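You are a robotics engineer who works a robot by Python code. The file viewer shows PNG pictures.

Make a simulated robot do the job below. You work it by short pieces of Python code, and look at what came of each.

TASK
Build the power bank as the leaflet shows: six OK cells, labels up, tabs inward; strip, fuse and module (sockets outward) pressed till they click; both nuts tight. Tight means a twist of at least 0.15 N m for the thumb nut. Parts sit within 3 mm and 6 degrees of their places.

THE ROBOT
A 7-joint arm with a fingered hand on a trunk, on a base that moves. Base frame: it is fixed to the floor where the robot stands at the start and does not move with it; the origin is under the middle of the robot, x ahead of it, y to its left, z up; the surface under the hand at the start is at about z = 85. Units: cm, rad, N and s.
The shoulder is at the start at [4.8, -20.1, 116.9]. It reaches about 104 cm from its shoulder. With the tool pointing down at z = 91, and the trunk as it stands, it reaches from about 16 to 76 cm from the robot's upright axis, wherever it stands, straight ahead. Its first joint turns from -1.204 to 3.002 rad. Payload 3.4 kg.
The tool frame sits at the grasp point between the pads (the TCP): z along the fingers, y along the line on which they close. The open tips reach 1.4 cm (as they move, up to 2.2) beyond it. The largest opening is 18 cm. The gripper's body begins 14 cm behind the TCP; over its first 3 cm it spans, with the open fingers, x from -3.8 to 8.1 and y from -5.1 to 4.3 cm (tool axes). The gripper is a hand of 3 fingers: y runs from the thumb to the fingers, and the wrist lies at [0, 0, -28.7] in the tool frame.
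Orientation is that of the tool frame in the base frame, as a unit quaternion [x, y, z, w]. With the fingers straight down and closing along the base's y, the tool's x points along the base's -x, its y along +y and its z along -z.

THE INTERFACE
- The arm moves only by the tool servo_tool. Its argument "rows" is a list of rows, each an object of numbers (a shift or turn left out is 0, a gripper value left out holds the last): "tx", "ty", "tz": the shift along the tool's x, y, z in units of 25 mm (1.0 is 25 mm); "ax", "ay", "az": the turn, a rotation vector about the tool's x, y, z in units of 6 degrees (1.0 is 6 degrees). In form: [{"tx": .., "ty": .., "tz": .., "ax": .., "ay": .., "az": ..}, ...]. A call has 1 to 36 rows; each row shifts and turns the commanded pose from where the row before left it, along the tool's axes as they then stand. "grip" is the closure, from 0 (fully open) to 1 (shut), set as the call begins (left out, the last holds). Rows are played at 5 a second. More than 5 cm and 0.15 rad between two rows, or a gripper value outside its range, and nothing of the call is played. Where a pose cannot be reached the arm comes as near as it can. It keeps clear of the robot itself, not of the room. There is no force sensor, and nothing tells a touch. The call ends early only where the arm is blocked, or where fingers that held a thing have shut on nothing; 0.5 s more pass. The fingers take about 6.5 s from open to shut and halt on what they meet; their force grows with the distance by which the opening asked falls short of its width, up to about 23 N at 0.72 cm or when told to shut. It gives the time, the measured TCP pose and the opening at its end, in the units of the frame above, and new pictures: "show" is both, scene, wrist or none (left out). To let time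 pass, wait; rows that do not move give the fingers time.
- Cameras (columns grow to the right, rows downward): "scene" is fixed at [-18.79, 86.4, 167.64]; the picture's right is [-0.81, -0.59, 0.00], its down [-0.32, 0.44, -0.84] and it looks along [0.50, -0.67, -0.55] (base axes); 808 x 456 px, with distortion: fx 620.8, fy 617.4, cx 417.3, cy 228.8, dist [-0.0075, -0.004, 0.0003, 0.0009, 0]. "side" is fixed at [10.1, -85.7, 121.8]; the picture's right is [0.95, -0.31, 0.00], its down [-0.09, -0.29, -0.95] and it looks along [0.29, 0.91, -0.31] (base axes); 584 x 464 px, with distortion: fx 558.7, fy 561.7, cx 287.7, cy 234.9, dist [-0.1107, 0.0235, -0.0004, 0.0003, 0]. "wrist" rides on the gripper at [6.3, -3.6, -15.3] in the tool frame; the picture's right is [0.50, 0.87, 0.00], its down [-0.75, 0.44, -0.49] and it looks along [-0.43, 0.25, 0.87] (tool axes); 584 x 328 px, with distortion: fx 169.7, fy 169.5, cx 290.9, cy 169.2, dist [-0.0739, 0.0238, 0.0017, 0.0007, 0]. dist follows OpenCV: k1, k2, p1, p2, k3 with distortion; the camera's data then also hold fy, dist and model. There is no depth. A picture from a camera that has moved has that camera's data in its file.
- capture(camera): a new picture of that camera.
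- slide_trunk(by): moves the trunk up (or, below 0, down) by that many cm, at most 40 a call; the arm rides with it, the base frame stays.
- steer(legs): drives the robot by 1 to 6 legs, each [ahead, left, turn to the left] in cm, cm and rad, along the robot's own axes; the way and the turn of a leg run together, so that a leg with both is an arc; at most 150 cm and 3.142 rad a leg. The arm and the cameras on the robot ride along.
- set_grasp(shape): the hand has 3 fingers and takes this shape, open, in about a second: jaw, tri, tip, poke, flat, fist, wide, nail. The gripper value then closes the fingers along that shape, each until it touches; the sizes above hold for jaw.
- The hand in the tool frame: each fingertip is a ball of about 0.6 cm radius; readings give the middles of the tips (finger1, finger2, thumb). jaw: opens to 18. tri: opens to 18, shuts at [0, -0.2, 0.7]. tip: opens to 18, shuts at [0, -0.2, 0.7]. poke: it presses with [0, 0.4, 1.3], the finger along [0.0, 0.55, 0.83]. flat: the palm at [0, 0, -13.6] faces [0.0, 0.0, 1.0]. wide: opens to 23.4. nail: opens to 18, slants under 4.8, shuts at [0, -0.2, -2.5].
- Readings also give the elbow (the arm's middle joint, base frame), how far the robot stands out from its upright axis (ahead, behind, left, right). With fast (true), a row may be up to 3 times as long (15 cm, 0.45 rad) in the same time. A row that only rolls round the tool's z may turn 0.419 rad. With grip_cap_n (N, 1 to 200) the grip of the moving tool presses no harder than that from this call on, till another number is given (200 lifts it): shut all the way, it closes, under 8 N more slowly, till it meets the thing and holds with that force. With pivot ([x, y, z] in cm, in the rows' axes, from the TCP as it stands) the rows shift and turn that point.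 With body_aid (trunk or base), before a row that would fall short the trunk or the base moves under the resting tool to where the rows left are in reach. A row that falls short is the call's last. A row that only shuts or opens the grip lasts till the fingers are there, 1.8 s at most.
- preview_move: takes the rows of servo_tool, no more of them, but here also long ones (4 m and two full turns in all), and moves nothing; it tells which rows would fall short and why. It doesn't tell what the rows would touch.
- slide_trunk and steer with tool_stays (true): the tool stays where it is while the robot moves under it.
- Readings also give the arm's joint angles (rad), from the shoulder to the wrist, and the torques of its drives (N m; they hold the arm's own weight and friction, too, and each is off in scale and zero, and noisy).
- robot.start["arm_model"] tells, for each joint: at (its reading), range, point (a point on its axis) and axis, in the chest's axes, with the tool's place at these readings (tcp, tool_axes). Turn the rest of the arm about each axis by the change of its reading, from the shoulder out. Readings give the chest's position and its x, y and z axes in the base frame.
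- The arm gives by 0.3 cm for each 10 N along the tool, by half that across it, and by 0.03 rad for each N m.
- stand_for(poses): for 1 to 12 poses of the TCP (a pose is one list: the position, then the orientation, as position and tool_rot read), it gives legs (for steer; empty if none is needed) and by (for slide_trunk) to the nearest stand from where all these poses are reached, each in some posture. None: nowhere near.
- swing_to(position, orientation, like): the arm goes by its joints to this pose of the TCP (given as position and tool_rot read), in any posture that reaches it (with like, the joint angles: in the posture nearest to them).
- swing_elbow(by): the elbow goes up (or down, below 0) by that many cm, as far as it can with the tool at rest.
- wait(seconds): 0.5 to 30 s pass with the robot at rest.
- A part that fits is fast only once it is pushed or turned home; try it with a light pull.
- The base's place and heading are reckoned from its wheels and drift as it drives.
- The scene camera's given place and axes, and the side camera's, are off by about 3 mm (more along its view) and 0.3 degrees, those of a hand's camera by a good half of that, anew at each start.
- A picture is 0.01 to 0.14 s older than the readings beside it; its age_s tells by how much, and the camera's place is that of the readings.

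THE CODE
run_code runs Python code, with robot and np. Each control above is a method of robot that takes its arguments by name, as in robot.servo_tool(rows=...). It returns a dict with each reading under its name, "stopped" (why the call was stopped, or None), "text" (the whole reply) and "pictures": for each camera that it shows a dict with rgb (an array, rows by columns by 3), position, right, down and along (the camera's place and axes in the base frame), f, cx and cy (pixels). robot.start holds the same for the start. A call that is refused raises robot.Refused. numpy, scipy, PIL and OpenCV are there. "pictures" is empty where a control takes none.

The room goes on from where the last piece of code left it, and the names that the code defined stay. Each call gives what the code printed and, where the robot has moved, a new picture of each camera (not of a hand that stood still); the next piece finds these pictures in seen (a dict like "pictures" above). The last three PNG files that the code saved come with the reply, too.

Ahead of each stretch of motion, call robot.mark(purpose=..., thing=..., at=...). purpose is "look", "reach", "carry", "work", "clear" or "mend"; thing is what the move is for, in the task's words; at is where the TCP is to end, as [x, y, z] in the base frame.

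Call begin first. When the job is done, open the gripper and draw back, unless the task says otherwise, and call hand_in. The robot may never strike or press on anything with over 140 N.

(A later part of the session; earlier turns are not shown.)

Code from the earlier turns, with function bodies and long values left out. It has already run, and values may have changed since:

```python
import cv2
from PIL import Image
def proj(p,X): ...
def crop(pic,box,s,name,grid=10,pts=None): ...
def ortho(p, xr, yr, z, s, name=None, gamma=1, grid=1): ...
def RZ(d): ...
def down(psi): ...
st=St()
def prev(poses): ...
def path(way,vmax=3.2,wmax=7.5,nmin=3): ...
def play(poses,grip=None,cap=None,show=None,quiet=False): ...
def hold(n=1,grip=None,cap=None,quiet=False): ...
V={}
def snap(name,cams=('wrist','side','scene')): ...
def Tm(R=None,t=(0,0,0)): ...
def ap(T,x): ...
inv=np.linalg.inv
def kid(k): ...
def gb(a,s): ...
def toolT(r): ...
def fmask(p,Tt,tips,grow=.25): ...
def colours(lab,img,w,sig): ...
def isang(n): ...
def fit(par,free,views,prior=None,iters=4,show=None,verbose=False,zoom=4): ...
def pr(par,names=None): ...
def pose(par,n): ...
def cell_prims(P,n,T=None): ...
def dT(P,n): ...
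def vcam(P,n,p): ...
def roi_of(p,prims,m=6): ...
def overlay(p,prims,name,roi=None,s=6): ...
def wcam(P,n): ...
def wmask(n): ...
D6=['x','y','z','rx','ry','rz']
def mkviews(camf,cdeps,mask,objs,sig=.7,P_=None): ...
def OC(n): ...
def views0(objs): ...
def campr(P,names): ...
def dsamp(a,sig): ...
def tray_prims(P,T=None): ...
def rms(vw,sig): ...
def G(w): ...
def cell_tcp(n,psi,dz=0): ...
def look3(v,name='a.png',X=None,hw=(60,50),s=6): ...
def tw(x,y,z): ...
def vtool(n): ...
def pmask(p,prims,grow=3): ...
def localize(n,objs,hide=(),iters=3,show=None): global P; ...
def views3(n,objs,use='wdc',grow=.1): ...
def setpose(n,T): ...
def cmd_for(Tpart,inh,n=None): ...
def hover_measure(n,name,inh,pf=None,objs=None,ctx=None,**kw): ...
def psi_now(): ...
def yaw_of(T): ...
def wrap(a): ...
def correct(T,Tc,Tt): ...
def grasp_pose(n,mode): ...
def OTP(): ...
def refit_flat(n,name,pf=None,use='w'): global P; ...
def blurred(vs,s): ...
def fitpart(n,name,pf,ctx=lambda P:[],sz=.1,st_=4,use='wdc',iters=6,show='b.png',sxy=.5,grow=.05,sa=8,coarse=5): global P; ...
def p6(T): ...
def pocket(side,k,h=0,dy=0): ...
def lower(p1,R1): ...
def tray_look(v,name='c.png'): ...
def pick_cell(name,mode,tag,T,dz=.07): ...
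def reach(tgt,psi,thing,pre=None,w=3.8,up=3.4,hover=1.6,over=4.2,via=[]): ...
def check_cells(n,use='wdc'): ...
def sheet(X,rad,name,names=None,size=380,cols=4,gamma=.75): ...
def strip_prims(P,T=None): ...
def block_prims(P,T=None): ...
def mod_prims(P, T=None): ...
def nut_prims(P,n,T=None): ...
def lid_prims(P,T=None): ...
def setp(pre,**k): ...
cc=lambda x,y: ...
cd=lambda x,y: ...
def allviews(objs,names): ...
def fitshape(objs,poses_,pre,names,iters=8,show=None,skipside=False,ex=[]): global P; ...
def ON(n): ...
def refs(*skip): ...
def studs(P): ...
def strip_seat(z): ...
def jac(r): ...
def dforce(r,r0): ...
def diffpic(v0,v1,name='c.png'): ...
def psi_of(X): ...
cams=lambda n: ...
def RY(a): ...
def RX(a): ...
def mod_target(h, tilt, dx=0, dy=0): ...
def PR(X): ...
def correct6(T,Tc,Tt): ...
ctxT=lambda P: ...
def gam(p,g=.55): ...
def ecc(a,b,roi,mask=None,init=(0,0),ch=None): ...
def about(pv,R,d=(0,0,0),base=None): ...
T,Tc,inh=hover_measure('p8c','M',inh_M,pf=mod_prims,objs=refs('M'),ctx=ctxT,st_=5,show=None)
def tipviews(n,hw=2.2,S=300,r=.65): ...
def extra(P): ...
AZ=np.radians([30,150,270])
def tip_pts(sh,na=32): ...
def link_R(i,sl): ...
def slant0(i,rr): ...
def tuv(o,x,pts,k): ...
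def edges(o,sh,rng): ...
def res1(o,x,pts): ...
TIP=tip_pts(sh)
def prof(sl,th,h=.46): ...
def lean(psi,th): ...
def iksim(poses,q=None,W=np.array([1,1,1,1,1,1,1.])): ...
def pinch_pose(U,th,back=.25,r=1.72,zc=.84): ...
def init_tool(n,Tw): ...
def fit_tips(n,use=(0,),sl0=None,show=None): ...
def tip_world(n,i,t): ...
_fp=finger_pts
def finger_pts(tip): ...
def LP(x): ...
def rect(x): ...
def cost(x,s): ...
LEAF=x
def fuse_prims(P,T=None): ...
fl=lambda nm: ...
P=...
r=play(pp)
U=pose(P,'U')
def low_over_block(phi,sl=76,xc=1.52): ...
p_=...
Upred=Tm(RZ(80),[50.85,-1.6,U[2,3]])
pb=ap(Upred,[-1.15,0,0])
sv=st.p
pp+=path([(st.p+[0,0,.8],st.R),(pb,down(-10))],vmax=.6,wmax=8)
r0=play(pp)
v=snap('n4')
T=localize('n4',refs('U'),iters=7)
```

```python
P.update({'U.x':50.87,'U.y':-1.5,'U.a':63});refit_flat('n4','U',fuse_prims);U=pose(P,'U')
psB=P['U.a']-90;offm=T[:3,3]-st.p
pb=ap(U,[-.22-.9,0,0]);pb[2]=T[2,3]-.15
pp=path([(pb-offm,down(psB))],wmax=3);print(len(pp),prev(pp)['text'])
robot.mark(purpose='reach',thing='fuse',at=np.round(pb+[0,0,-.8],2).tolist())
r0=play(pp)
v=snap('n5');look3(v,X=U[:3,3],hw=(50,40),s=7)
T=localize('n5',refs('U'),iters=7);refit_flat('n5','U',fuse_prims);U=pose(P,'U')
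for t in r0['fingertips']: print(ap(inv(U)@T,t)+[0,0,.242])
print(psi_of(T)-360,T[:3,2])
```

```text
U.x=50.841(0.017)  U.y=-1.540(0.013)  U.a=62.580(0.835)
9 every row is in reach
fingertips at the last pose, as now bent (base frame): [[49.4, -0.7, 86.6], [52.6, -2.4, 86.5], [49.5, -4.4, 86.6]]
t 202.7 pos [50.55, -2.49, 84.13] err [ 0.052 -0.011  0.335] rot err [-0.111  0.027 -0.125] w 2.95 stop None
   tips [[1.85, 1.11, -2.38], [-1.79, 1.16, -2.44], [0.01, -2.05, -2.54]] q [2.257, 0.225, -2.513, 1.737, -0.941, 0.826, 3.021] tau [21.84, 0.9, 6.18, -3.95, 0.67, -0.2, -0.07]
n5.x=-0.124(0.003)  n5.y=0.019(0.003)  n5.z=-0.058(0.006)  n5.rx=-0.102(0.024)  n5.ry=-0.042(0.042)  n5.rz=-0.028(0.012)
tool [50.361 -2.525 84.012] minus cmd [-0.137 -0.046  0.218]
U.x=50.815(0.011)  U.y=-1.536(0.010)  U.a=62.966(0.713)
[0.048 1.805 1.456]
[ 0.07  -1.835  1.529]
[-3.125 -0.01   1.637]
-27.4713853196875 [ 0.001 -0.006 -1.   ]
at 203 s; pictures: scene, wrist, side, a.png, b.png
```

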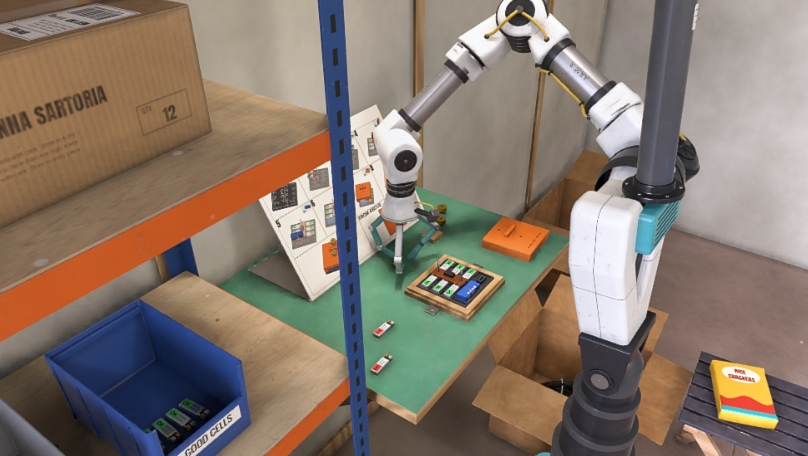

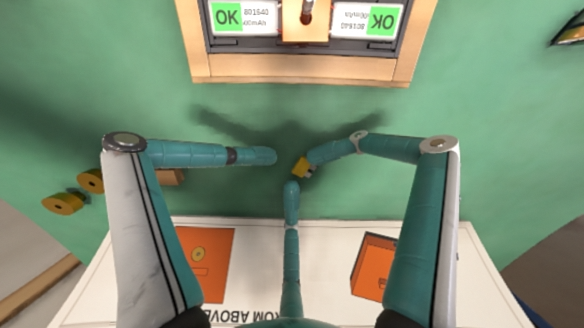

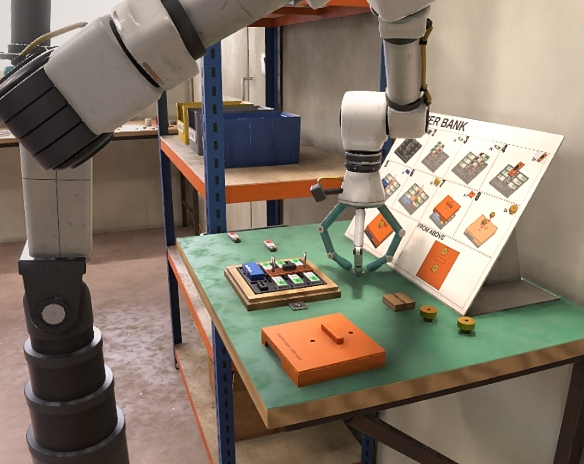

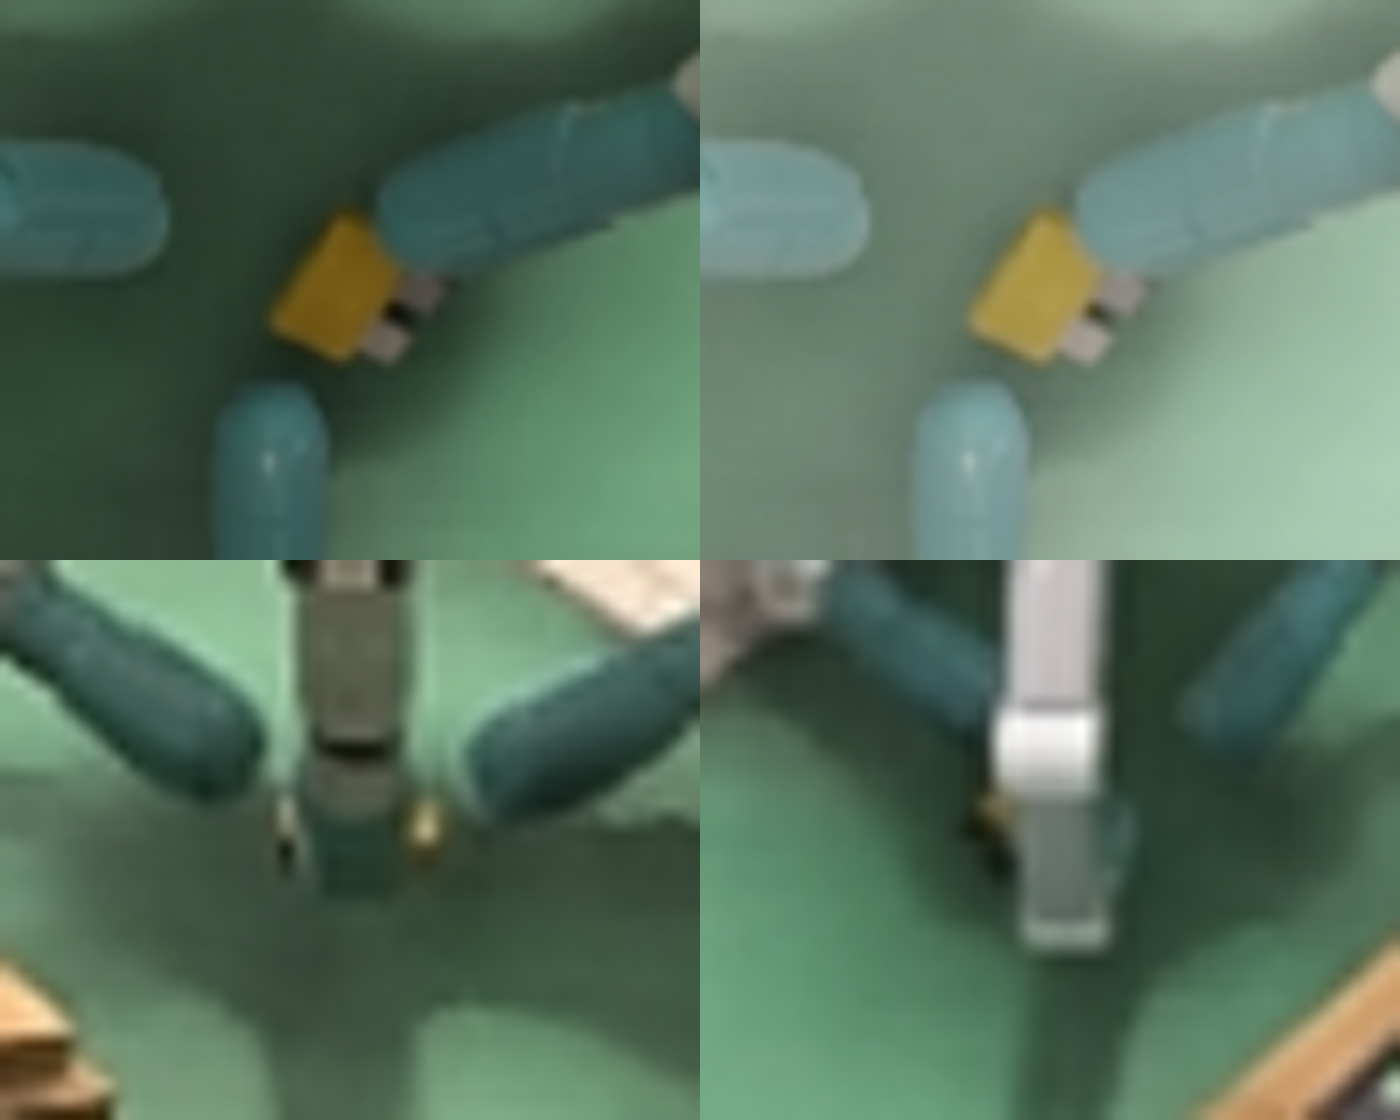

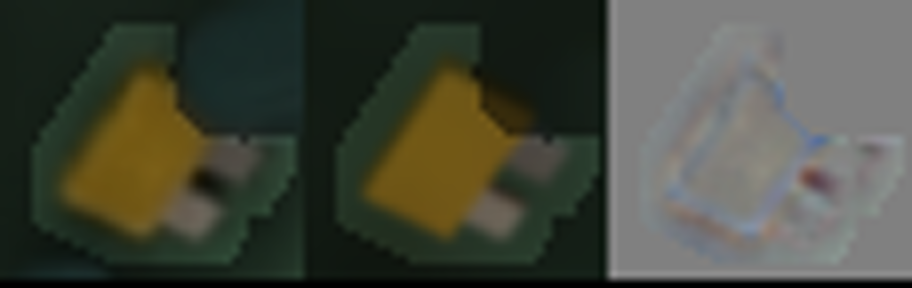

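```python
d=U[:3,:3]@np.array([-.06,.015,-.80])
r=lower(st.p+d,st.R);print(100*dforce(r,r0));v=snap('n6')
r=hold(1,grip=G(1.25),cap=5);print(100*dforce(r,r0))
v=snap('n7');look3(v,X=U[:3,3],hw=(50,40),s=7)
for n in ('n6','n7'):
    init_tool(n,Tm(None,d*[1,1,.92])@vtool('n5'));T=localize(n,refs('U'),iters=7);refit_flat(n,'U',fuse_prims);U=pose(P,'U')
    for t in V[n]['r']['fingertips']: print(ap(inv(U)@T,t)+[0,0,.242])
```

```text
t 204.0 pos [50.53, -2.58, 83.37] err [ 0.073 -0.055  0.375] rot err [-0.111  0.027 -0.125] w 2.95 stop None
   tips [[1.85, 1.11, -2.38], [-1.79, 1.16, -2.44], [0.01, -2.05, -2.54]] q [2.244, 0.22, -2.52, 1.735, -0.948, 0.812, 3.025] tau [21.14, 0.73, 6.4, -4.22, 0.62, -0.13, -0.07]
[ 0.052 -0.125 -0.307]
t 209.1 pos [50.53, -2.57, 83.36] err [ 0.073 -0.045  0.365] rot err [-0.111  0.027 -0.125] w 1.87 stop None
   tips [[1.48, 0.64, -2.53], [-1.57, 0.56, -2.47], [0.03, -1.32, -2.6]] q [2.244, 0.22, -2.52, 1.735, -0.948, 0.812, 3.025] tau [21.47, 1.74, 6.64, -3.81, 0.6, -0.13, -0.01]
[-0.12  -0.198  0.318]
n6.x=-0.130(0.003)  n6.y=-0.115(0.003)  n6.z=0.035(0.006)  n6.rx=-0.003(0.026)  n6.ry=-0.289(0.038)  n6.rz=-0.116(0.013)
tool [50.346 -2.526 83.291] minus cmd [-0.111 -0.001  0.297]
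U.x=50.865(0.011)  U.y=-1.533(0.010)  U.a=63.181(0.685)
[0.013 1.864 0.736]
[ 0.019 -1.776  0.816]
[-3.169  0.064  0.907]
n7.x=-0.121(0.002)  n7.y=-0.113(0.003)  n7.z=0.046(0.005)  n7.rx=0.047(0.017)  n7.ry=-0.331(0.032)  n7.rz=-0.111(0.012)
tool [50.354 -2.513 83.292] minus cmd [-0.103  0.012  0.297]
U.x=50.820(0.023)  U.y=-1.733(0.018)  U.a=62.165(1.290)
[-0.277  1.545  0.889]
[-0.34  -1.505  0.846]
[-2.229  0.085  0.966]
at 211 s; pictures: scene, wrist, side, a.png, b.png
```

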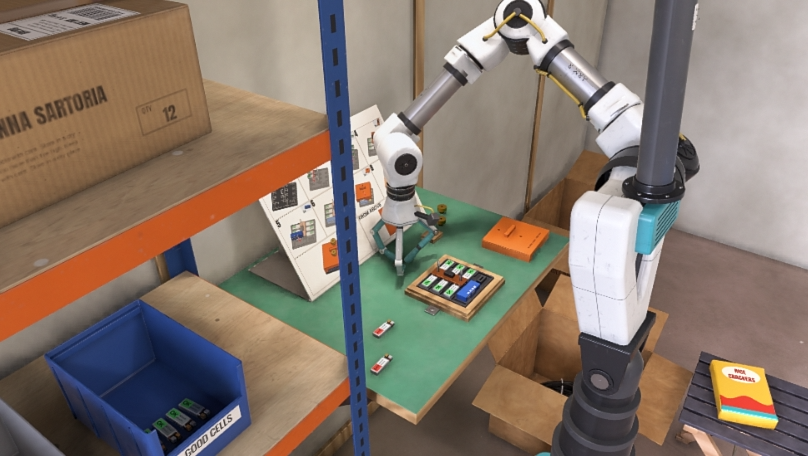

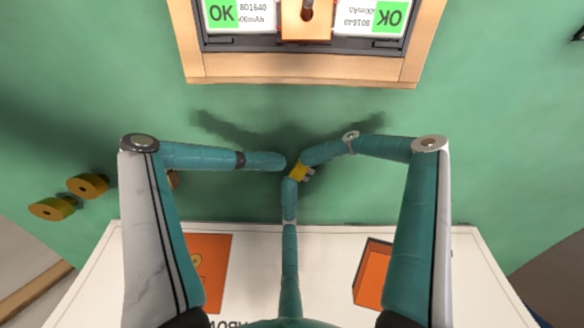

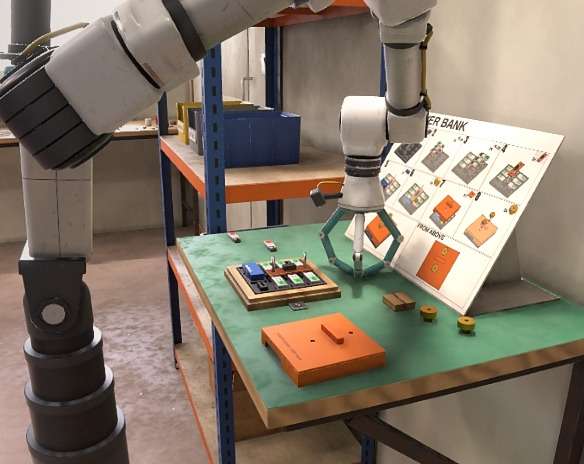

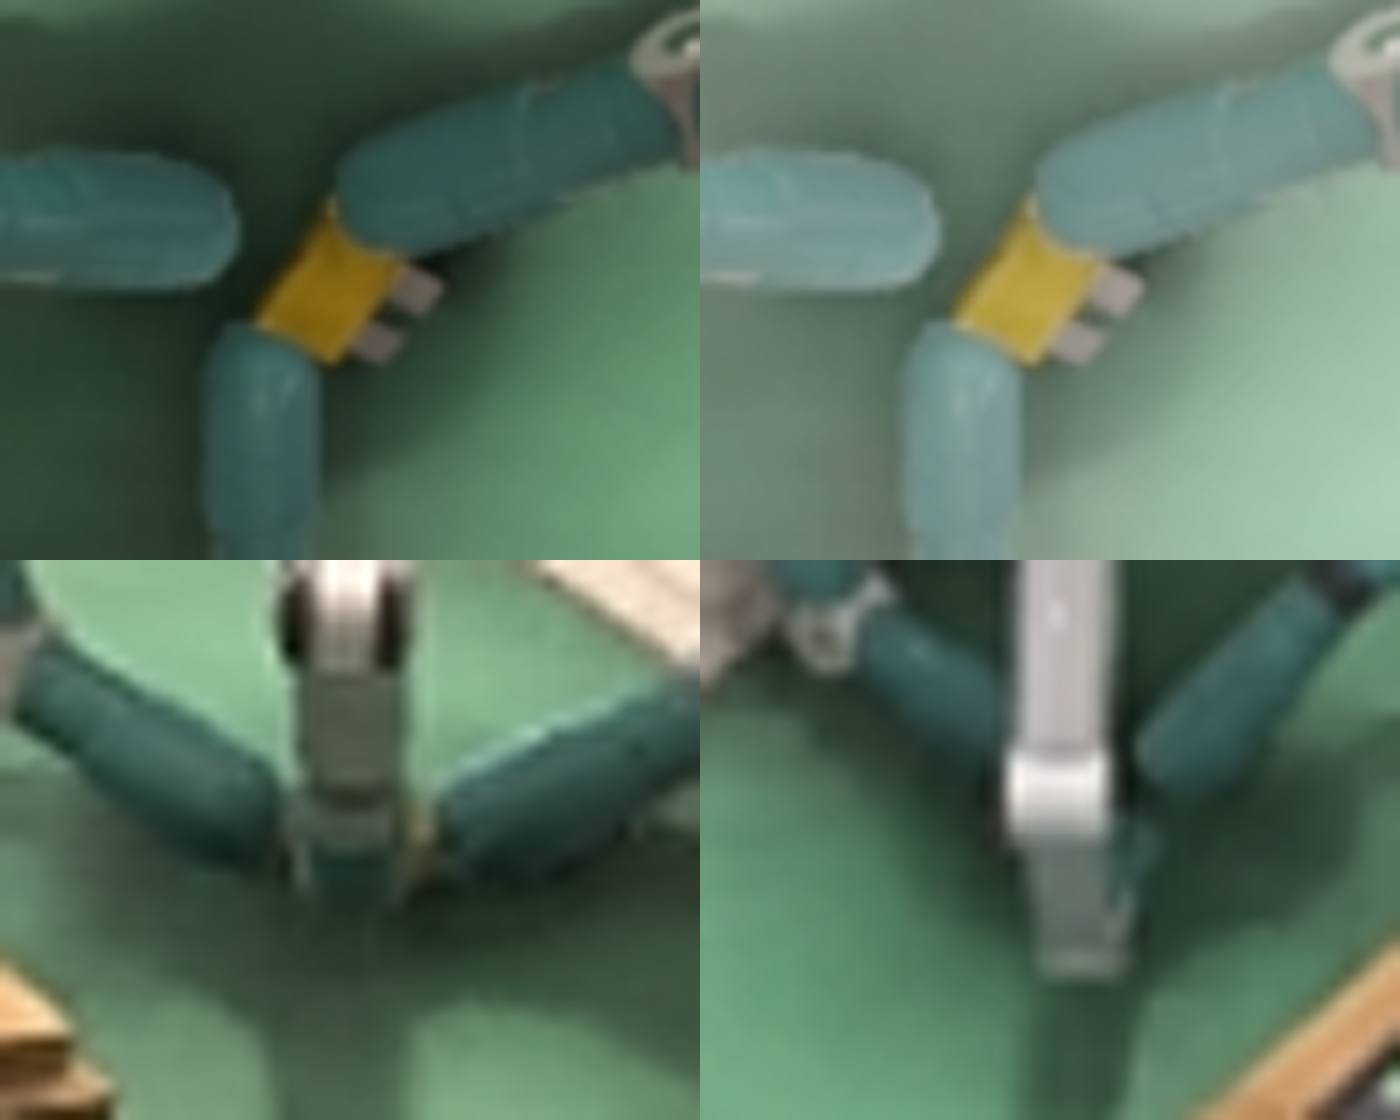

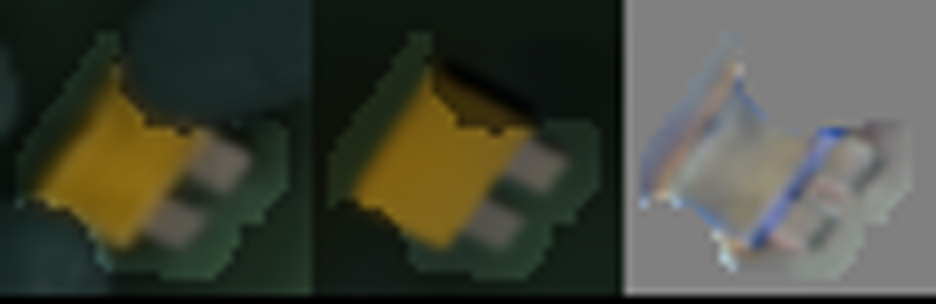

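```python
robot.mark(purpose='carry',thing='fuse',at=[54.1,-15.5,86.2])
p_=st.p.copy();R_=st.R
r=play([(p_+[0,0,z_],RZ(a)*R_) for z_,a in ((.25,0),(.7,1),(1.3,3),(1.8,6))]);print(100*dforce(r,r0))
v=snap('n8');look3(v,X=U[:3,3]+[0,0,1.8],hw=(50,40),s=7)
```

```text
t 212.8 pos [50.49, -2.59, 85.04] err [ 0.033 -0.065  0.245] rot err [-0.091  0.134 -0.369] w 1.87 stop None
   tips [[1.48, 0.64, -2.53], [-1.57, 0.56, -2.47], [0.03, -1.32, -2.6]] q [2.262, 0.246, -2.489, 1.738, -0.949, 0.857, 2.92] tau [21.37, 2.12, 6.84, -4.25, 0.78, -0.01, -0.06]
[-0.376 -0.398  1.685]
at 215 s; pictures: scene, wrist, side, a.png
```

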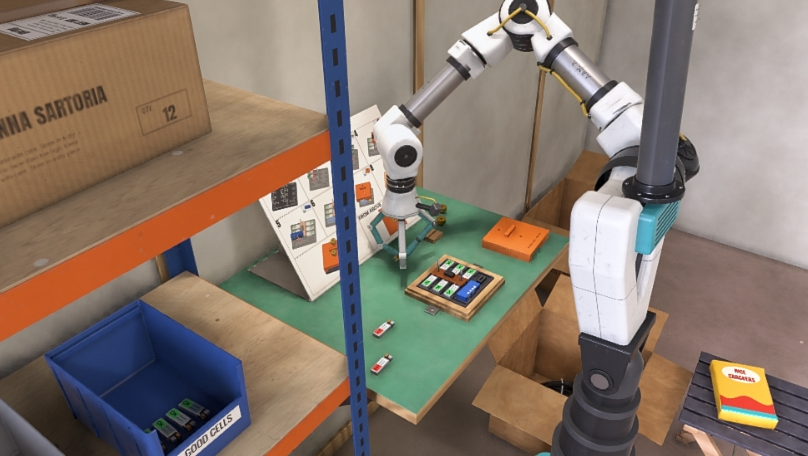

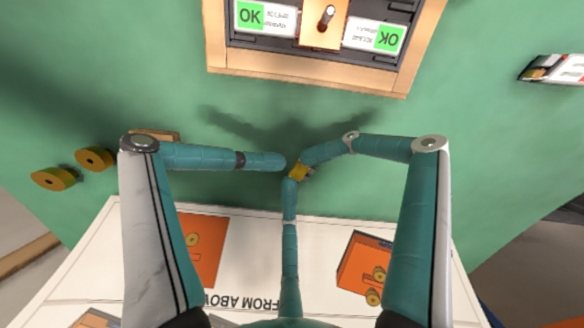

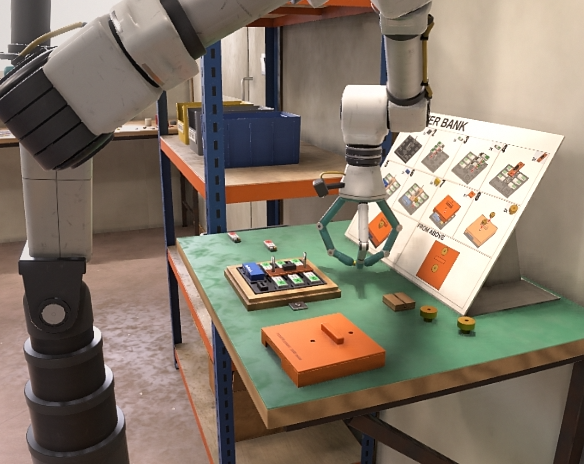

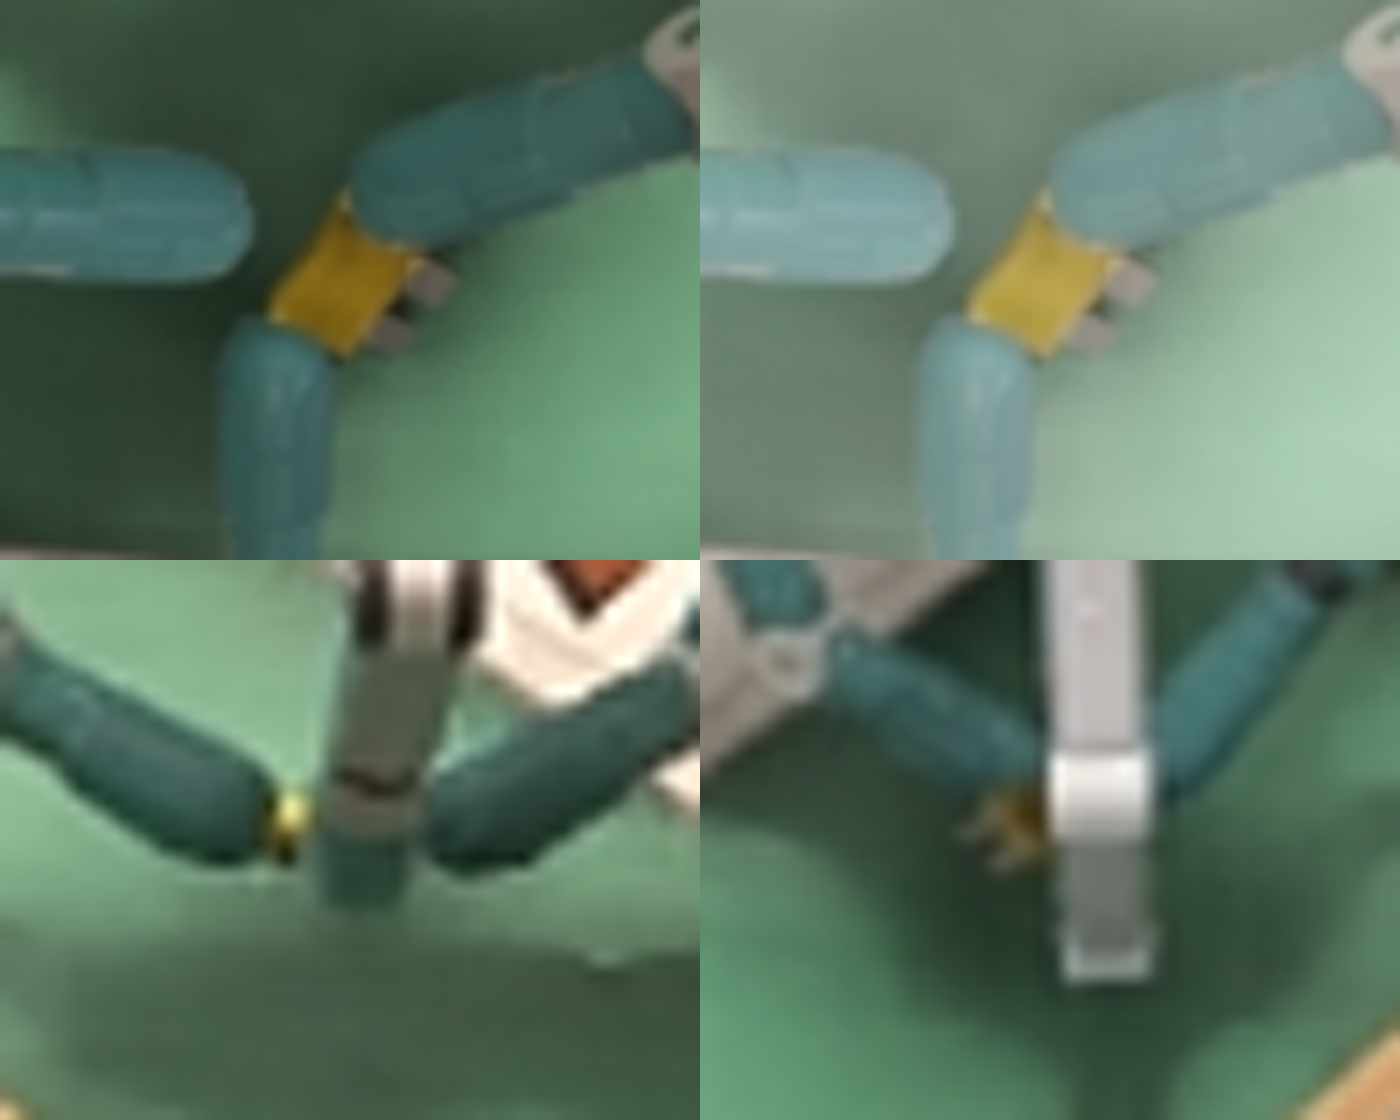

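```python
v=snap('n9');o=[]
for n in ('n7','n8','n9'):
    if n!='n7': init_tool(n,Tm(V[n]['cmd'][1],V[n]['cmd'][0]+[-.11,0,.24]));T=localize(n,refs('U'),iters=6)
    T=vtool(n)
    if n=='n7': inh=inv(T)@U
    setpose('U',T@inh);Tc=fitpart(n,'U',fuse_prims,use='w' if n=='n7' else 'wc',st_=12,sz=.1,sxy=.2,grow=-.05,coarse=0,iters=8);ih=inv(T)@Tc;print(n,p6(Tc),'| blades in tool',ih[:3,0],'centre',ih[:3,3])
    o.append(np.vstack([crop(gam(V[n]['wrist'],.7),(280,152,322,190),14,'a.png'),crop(gam(V[n]['scene'],.7),(388,247,409,266),28,'a.png')]))
Image.fromarray(np.hstack(o)).save('a.png');inh_U=ih
K=pose(P,'K');PHI=55;RB=lean(P['K.a']+90,PHI)
bt=ap(inh_U,[P['u.bl'],0,0]);pB=ap(K,[0,0,1.14+1.0])-RB.apply(bt);print(pB)
pp=path([(st.p+[-.3,-1,2],down(0)),([50.5,-9,89],lean(55,15)),(pB+[-.6,0,2.2],lean(P['K.a']+90,PHI-5)),(pB-[-.07,0,.25],RB)],vmax=1.9,wmax=7);print(len(pp),prev(pp)['text'])
for q,e,w in iksim(pp)[::3]: print(q.round(2),e.round(0),w.round(0))
def hand_pts(p,R,tips):
    o=[]
    for t in tips:
        f=finger_pts(t)
        for a_,b_ in zip(f[:-1],f[1:]): o+=[a_+(b_-a_)*s for s in np.linspace(0,1,8)]
    return p+R.apply(np.array(o))
def boxd(X,prims):
    d=[]
    for _,T_,lo,hi,k in prims:
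        Y=ap(inv(T_),X);d.append(np.linalg.norm(np.maximum(0,np.maximum(lo-Y,Y-hi)),axis=1).min())
    return min(d)
def clear(p,R,tips=None):
    X=hand_pts(p,R,tips or st.last['fingertips']);h=X[:,2]-P['W.z']
    return dict(leaf=((LEAF[0]+LEAF[1]*X[:,1]+LEAF[2]*h-X[:,0])*.868).min()-.85,table=h.min()-.85,tray=boxd(X,tray_prims(P))-.85,lid=boxd(X,lid_prims(P))-.85,nuts=boxd(X,nut_prims(P,'N1')+nut_prims(P,'N2'))-.85)
for p_,R_ in pp[::2]+[(pB+[0,0,-1.25],RB)]: print({k:round(x,1) for k,x in clear(p_+[0,0,.25]*np.array(R_ is not RB),R_).items()})
```

```text
U.x=50.785(0.044)  U.y=-1.780(0.018)  U.z=85.196(0.071)  U.a=62.586(1.181)  U.rx=-0.588(2.226)  U.ry=-1.193(2.009)
n7 xyz [50.785 -1.78  85.196] yaw 62.6 roll,pitch [-0.6 -1.2] | blades in tool [ 0.002  1.    -0.02 ] centre [-0.054  0.85  -1.903]
n8.x=-0.090(0.002)  n8.y=-0.003(0.003)  n8.z=0.005(0.005)  n8.rx=-0.111(0.019)  n8.ry=-0.218(0.039)  n8.rz=-0.037(0.010)
tool [50.343 -2.55  85.038] minus cmd [-0.114 -0.024  0.243]
U.x=50.699(0.040)  U.y=-1.773(0.021)  U.z=86.941(0.062)  U.a=69.622(1.430)  U.rx=3.034(2.247)  U.ry=0.477(2.495)
n8 xyz [50.699 -1.773 86.941] yaw 69.6 roll,pitch [3.  0.5] | blades in tool [0.021 1.    0.005] centre [-0.048  0.848 -1.906]
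n9.x=-0.093(0.002)  n9.y=-0.004(0.003)  n9.z=-0.001(0.005)  n9.rx=-0.112(0.020)  n9.ry=-0.216(0.039)  n9.rz=-0.041(0.010)
tool [50.341 -2.55  85.033] minus cmd [-0.116 -0.024  0.238]
U.x=50.695(0.038)  U.y=-1.773(0.020)  U.z=86.936(0.058)  U.a=69.718(1.381)  U.rx=2.925(2.187)  U.ry=-0.013(2.561)
n9 xyz [50.695 -1.773 86.936] yaw 69.7 roll,pitch [ 2.9 -0. ] | blades in tool [ 0.022  1.    -0.003] centre [-0.046  0.847 -1.906]
[ 54.057 -15.512  87.692]
23 every row is in reach
fingertips at the last pose, as now bent (base frame): [[51.7, -17.1, 88.7], [51.6, -14.1, 88.7], [52.6, -15.6, 90.4]]
[ 2.25  0.26 -2.48  1.73 -0.96  0.86  2.87] [ 38. -28. 136.] [ 50.  -3. 114.]
[ 2.25  0.32 -2.43  1.75 -1.01  0.92  2.56] [ 37. -30. 135.] [ 50.  -4. 115.]
[ 2.28  0.32 -2.41  1.79 -1.11  0.97  2.32] [ 37. -30. 136.] [ 49.  -3. 116.]
[ 2.32  0.33 -2.4   1.85 -1.23  0.99  2.1 ] [ 36. -31. 137.] [ 47.  -4. 117.]
[ 2.37  0.35 -2.41  1.94 -1.37  0.97  1.9 ] [ 35. -31. 139.] [ 44.  -5. 117.]
[ 2.46  0.33 -2.48  2.16 -1.78  0.88  2.1 ] [ 33. -31. 142.] [ 38.  -8. 114.]
[ 2.45  0.37 -2.52  2.37 -2.32  0.99  2.32] [ 33. -32. 141.] [ 33. -13. 110.]
[ 2.29  0.4  -2.56  2.46 -2.7   1.23  2.42] [ 36. -34. 136.] [ 31. -16. 105.]
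{'leaf': np.float64(2.9), 'table': np.float64(2.0), 'tray': np.float64(3.6), 'lid': np.float64(13.4), 'nuts': np.float64(12.6)}
{'leaf': np.float64(3.8), 'table': np.float64(3.1), 'tray': np.float64(3.7), 'lid': np.float64(14.3), 'nuts': np.float64(12.3)}
{'leaf': np.float64(4.8), 'table': np.float64(4.0), 'tray': np.float64(3.8), 'lid': np.float64(15.5), 'nuts': np.float64(12.4)}
{'leaf': np.float64(5.8), 'table': np.float64(4.4), 'tray': np.float64(3.8), 'lid': np.float64(15.5), 'nuts': np.float64(12.6)}
{'leaf': np.float64(6.8), 'table': np.float64(4.9), 'tray': np.float64(4.3), 'lid': np.float64(13.5), 'nuts': np.float64(12.6)}
{'leaf': np.float64(8.0), 'table': np.float64(5.4), 'tray': np.float64(4.7), 'lid': np.float64(11.7), 'nuts': np.float64(12.1)}
{'leaf': np.float64(8.5), 'table': np.float64(5.7), 'tray': np.float64(5.3), 'lid': np.float64(10.2), 'nuts': np.float64(11.2)}
{'leaf': np.float64(8.3), 'table': np.float64(5.7), 'tray': np.float64(6.1), 'lid': np.float64(8.6), 'nuts': np.float64(9.2)}
{'leaf': np.float64(8.2), 'table': np.float64(5.6), 'tray': np.float64(6.6), 'lid': np.float64(7.2), 'nuts': np.float64(7.0)}
{'leaf': np.float64(8.0), 'table': np.float64(5.3), 'tray': np.float64(5.8), 'lid': np.float64(6.6), 'nuts': np.float64(5.0)}
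{'leaf': np.float64(7.1), 'table': np.float64(3.9), 'tray': np.float64(3.9), 'lid': np.float64(5.6), 'nuts': np.float64(3.0)}
{'leaf': np.float64(6.2), 'table': np.float64(2.2), 'tray': np.float64(2.2), 'lid': np.float64(4.6), 'nuts': np.float64(1.5)}
{'leaf': np.float64(5.6), 'table': np.float64(1.0), 'tray': np.float64(1.1), 'lid': np.float64(4.0), 'nuts': np.float64(1.0)}
at 221 s; pictures: scene, wrist, side, b.png, a.png
```

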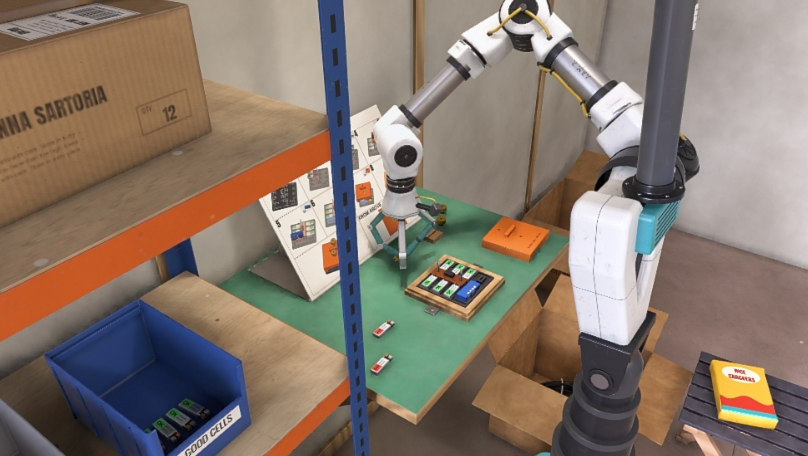

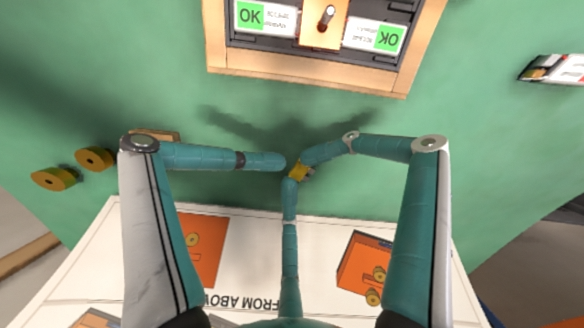

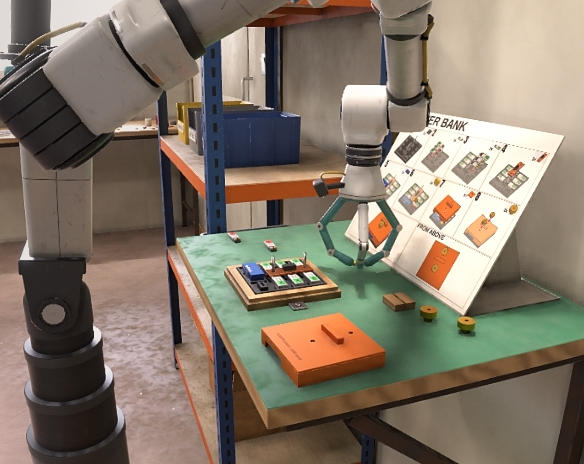

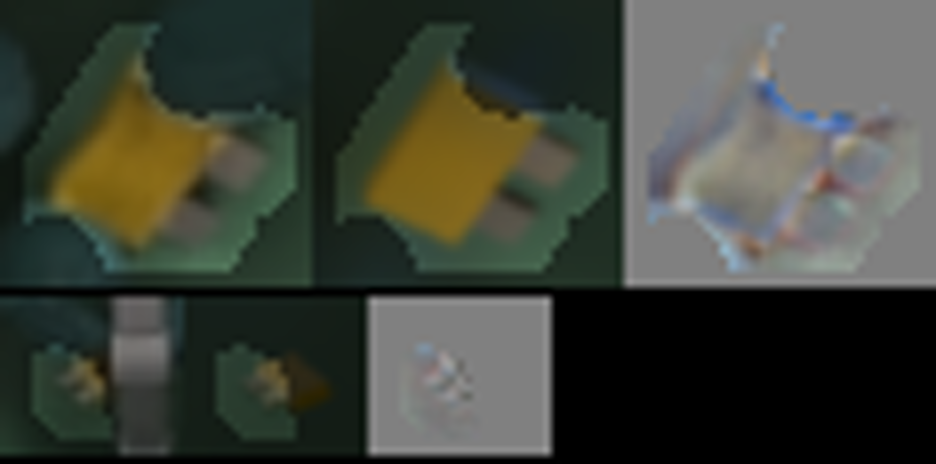

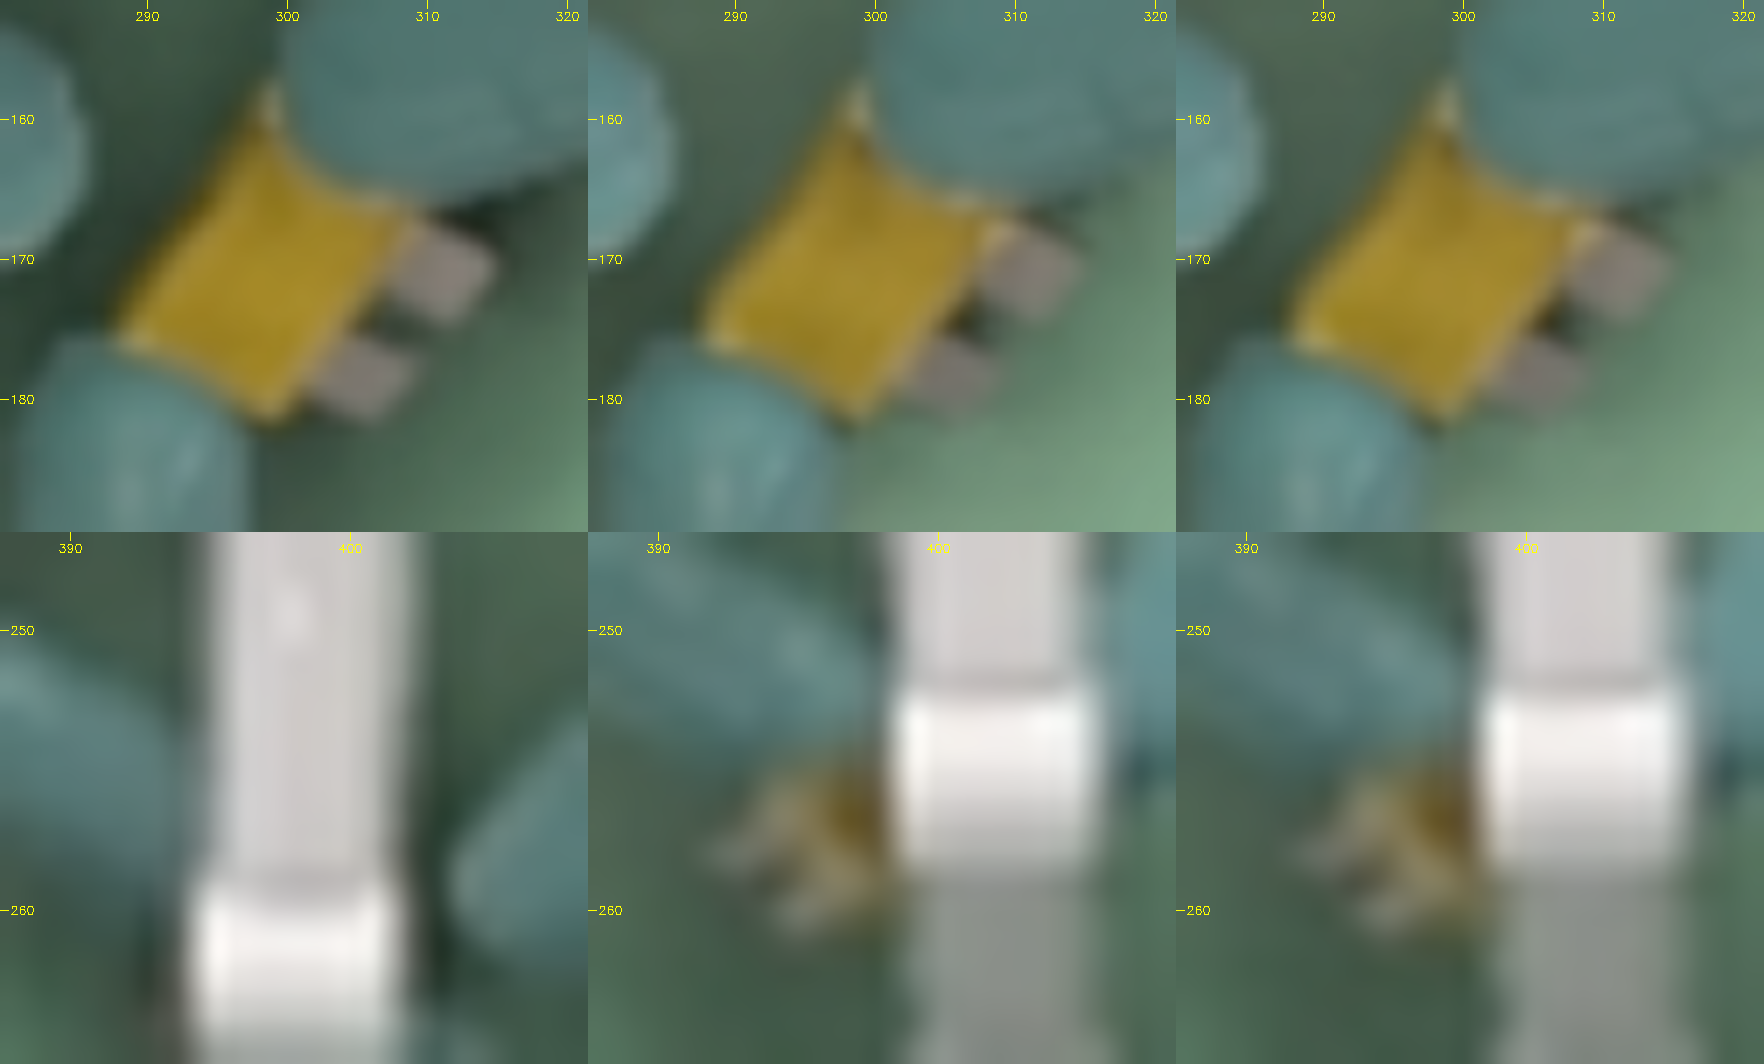

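```python
def finger_pts(tip):
    tip=np.array(tip,float)
    if tip[2]>-1: return _fp(tip)
    i=2 if tip[1]<-.1 and abs(tip[0])<abs(tip[1]) else (0 if tip[0]>0 else 1);u=np.array([np.cos(AZ[i]),np.sin(AZ[i]),0]);Z=np.array([0,0,1.]);rr=tip@u;lat=tip-u*rr;lat[2]=0
    if i==2: return [tip,tip+u*2.8-Z*2.55,u*(8.4+.45*(rr-2.1))-Z*8.3+lat*.5,u*3.0-Z*13.8]
    return [tip,tip+u*3.8-Z*.9,u*(8.05+.45*(rr-2.1))-Z*8.0+lat*.5,u*3.0-Z*13.8]
PHI=61;RB=lean(P['K.a']+90,PHI)
pB=ap(K,[0,0,1.14+.8])-RB.apply(bt);print(pB,{k:round(x,2) for k,x in clear(pB+[0,0,-1.07],RB).items()})
pp=path([(st.p+[-.3,-1,2],down(0)),([50.8,-9,88.6],lean(55,15)),(pB+[-.3,0,2.0],lean(P['K.a']+90,PHI-6)),(pB-[-.07,0,.22],RB)],vmax=1.9,wmax=6.5)
tx=prev(pp+[(pp[-1][0]+[0,0,-1.1],RB),(pp[-1][0]+[-.7,0,-1.1],RB)])['text'];print(len(pp),tx)
assert 'every row is in reach' in tx and min(clear(pB+[0,0,-1.07],RB).values())>0
r0=play(pp);v=snap('k0');look3(v,X=ap(K,[0,0,2]),hw=(50,40),s=7)
```

```text
[ 53.976 -15.514  87.778] {'leaf': np.float64(5.8), 'table': np.float64(0.37), 'tray': np.float64(0.66), 'lid': np.float64(3.49), 'nuts': np.float64(0.72)}
24 every row is in reach
fingertips at the last pose, as now bent (base frame): [[50.8, -17.1, 87.5], [50.8, -14.1, 87.5], [51.5, -15.6, 89.2]]
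t 228.6 pos [54.06, -15.45, 87.83] err [0.014 0.064 0.272] rot err [ 0.008 -0.038 -0.35 ] w 1.87 stop None
   tips [[1.48, 0.64, -2.53], [-1.57, 0.56, -2.47], [0.03, -1.32, -2.6]] q [2.121, 0.51, -2.459, 2.503, -2.848, 1.48, 2.325] tau [16.78, -1.7, 5.4, 0.17, -0.06, 0.3, -0.03]
at 231 s; pictures: scene, wrist, side, a.png
```

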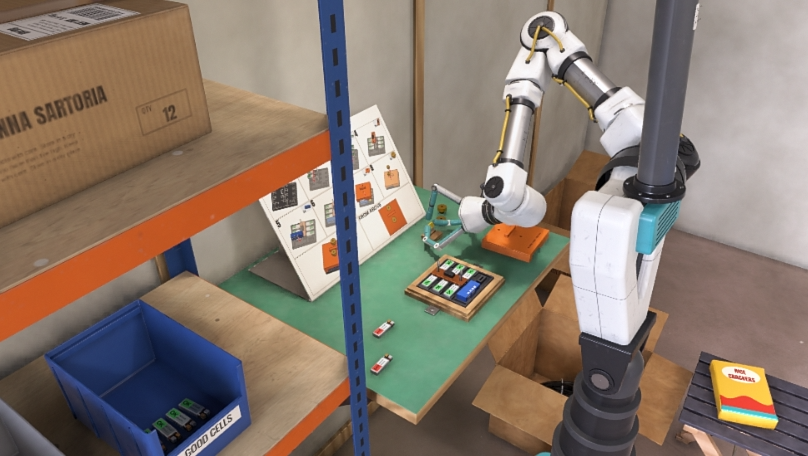

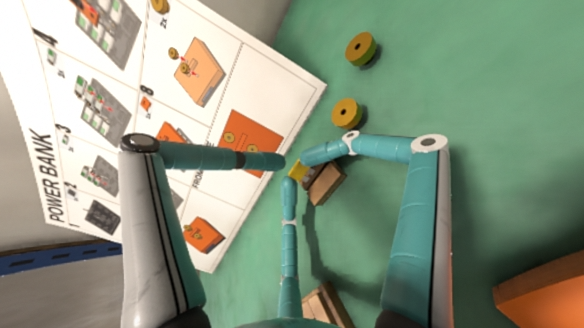

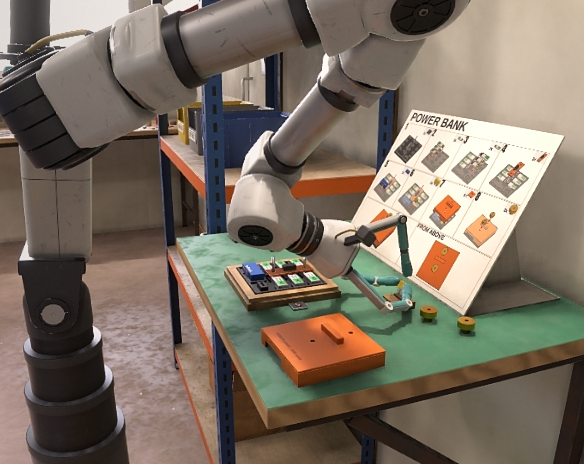

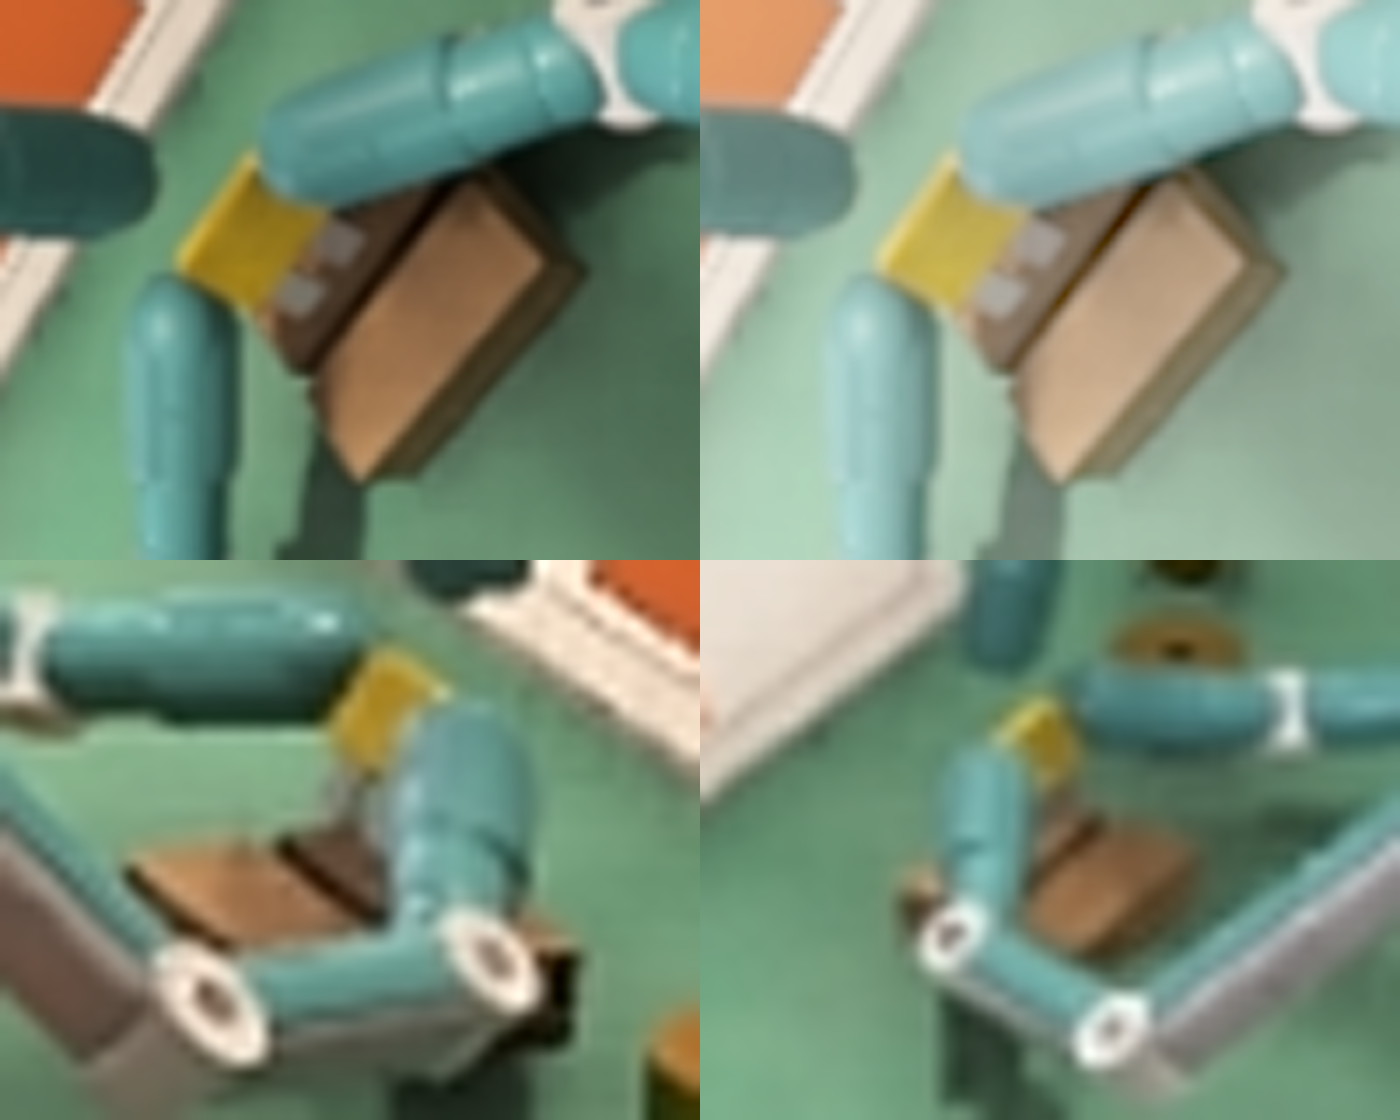

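```python
def fit_rel(n,name,pf,Tw,ctx=lambda P:[],use='wdc',st_=8,sp=.15,grow=-.05,iters=8,coarse=0,show='b.png'):
    """6-DoF fit of a part as a small change of Tw (in the part's own axes)"""
    global P
    ks=['Z.'+k for k in D6]
    for k in ks: P[k]=0.
    f=lambda P:pf(P,Tw@dT(P,'Z'));cx_=ctx(P)
    for stage in (0,1):
        if stage==0 and not coarse: continue
        vs=views3(n,[(f,['Z'])],use,grow)
        for vw in vs:
            vw['mask']=vw['mask']*(1-pmask(vw['cam'](P),f(P),4));vw['prims']=lambda P:f(P)+cx_;vw['astep']={'Z':3.}
        P=fit(P,ks,vs if stage else blurred(vs,1.6),lambda P:[P[k]/(sp,st_)[i//3] for i,k in enumerate(ks)],iters=iters if stage else coarse,show=show if stage else None,zoom=8)
    pr(P);return Tw@dT(P,'Z')
def fuse_rep(Tc,F):
    D=inv(F)@Tc;b=D[:3,0];print('centre',D[:3,3],'tilt x %.1f y %.1f yaw %.1f'%(np.degrees(np.arctan2(-b[0],-b[2])),np.degrees(np.arctan2(-b[1],-b[2])),np.degrees(np.arctan(-D[0,1]/D[1,1]))),'blade tips',ap(D,np.array([[P['u.bl'],s*P['u.b1'],0] for s in(1,-1)])).round(2).tolist())
def ov3(n,prims,X,name='a.png',h=(24,14,11)):
    o=[]
    for p_,h_ in zip(cams(n),h):
        u=proj(p_,X).round().astype(int);roi=(u[0]-h_,u[1]-h_,u[0]+h_,u[1]+h_)
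        o.append(np.vstack([cv2.resize(gam(p_,.7)['rgb'][roi[1]:roi[3],roi[0]:roi[2]],(600,600),interpolation=cv2.INTER_CUBIC),cv2.resize(overlay(gam(p_,.7),prims,None,roi,int(300/h_)),(600,600))]))
    Image.fromarray(np.hstack(o)).save(name)
init_tool('k0',Tm(st.R,st.p+[-.07,0,.22]));T=localize('k0',refs('U'),fuse_prims(P,vtool('k0')@inh_U),iters=8)
Tc=fit_rel('k0','U',fuse_prims,T@inh_U,ctx=block_prims);fuse_rep(Tc,K);ov3('k0',fuse_prims(P,Tc)+block_prims(P),ap(K,[0,0,2]))
```

```text
k0.x=-0.100(0.003)  k0.y=-0.059(0.005)  k0.z=-0.198(0.008)  k0.rx=0.097(0.048)  k0.ry=0.276(0.042)  k0.rz=0.007(0.025)
tool [ 54.012 -15.588  87.733] minus cmd [-0.034 -0.073  0.175]
Z.x=-0.038(0.024)  Z.y=0.043(0.037)  Z.z=0.111(0.059)  Z.rx=-2.140(2.463)  Z.ry=0.135(2.291)  Z.rz=-1.639(1.389)
centre [ 0.569 -0.074  3.092] tilt x 29.3 y -0.4 yaw -1.1 blade tips [[-0.06, -0.79, 2.0], [-0.03, 0.66, 1.99]]
at 231 s; pictures: b.png, a.png
```

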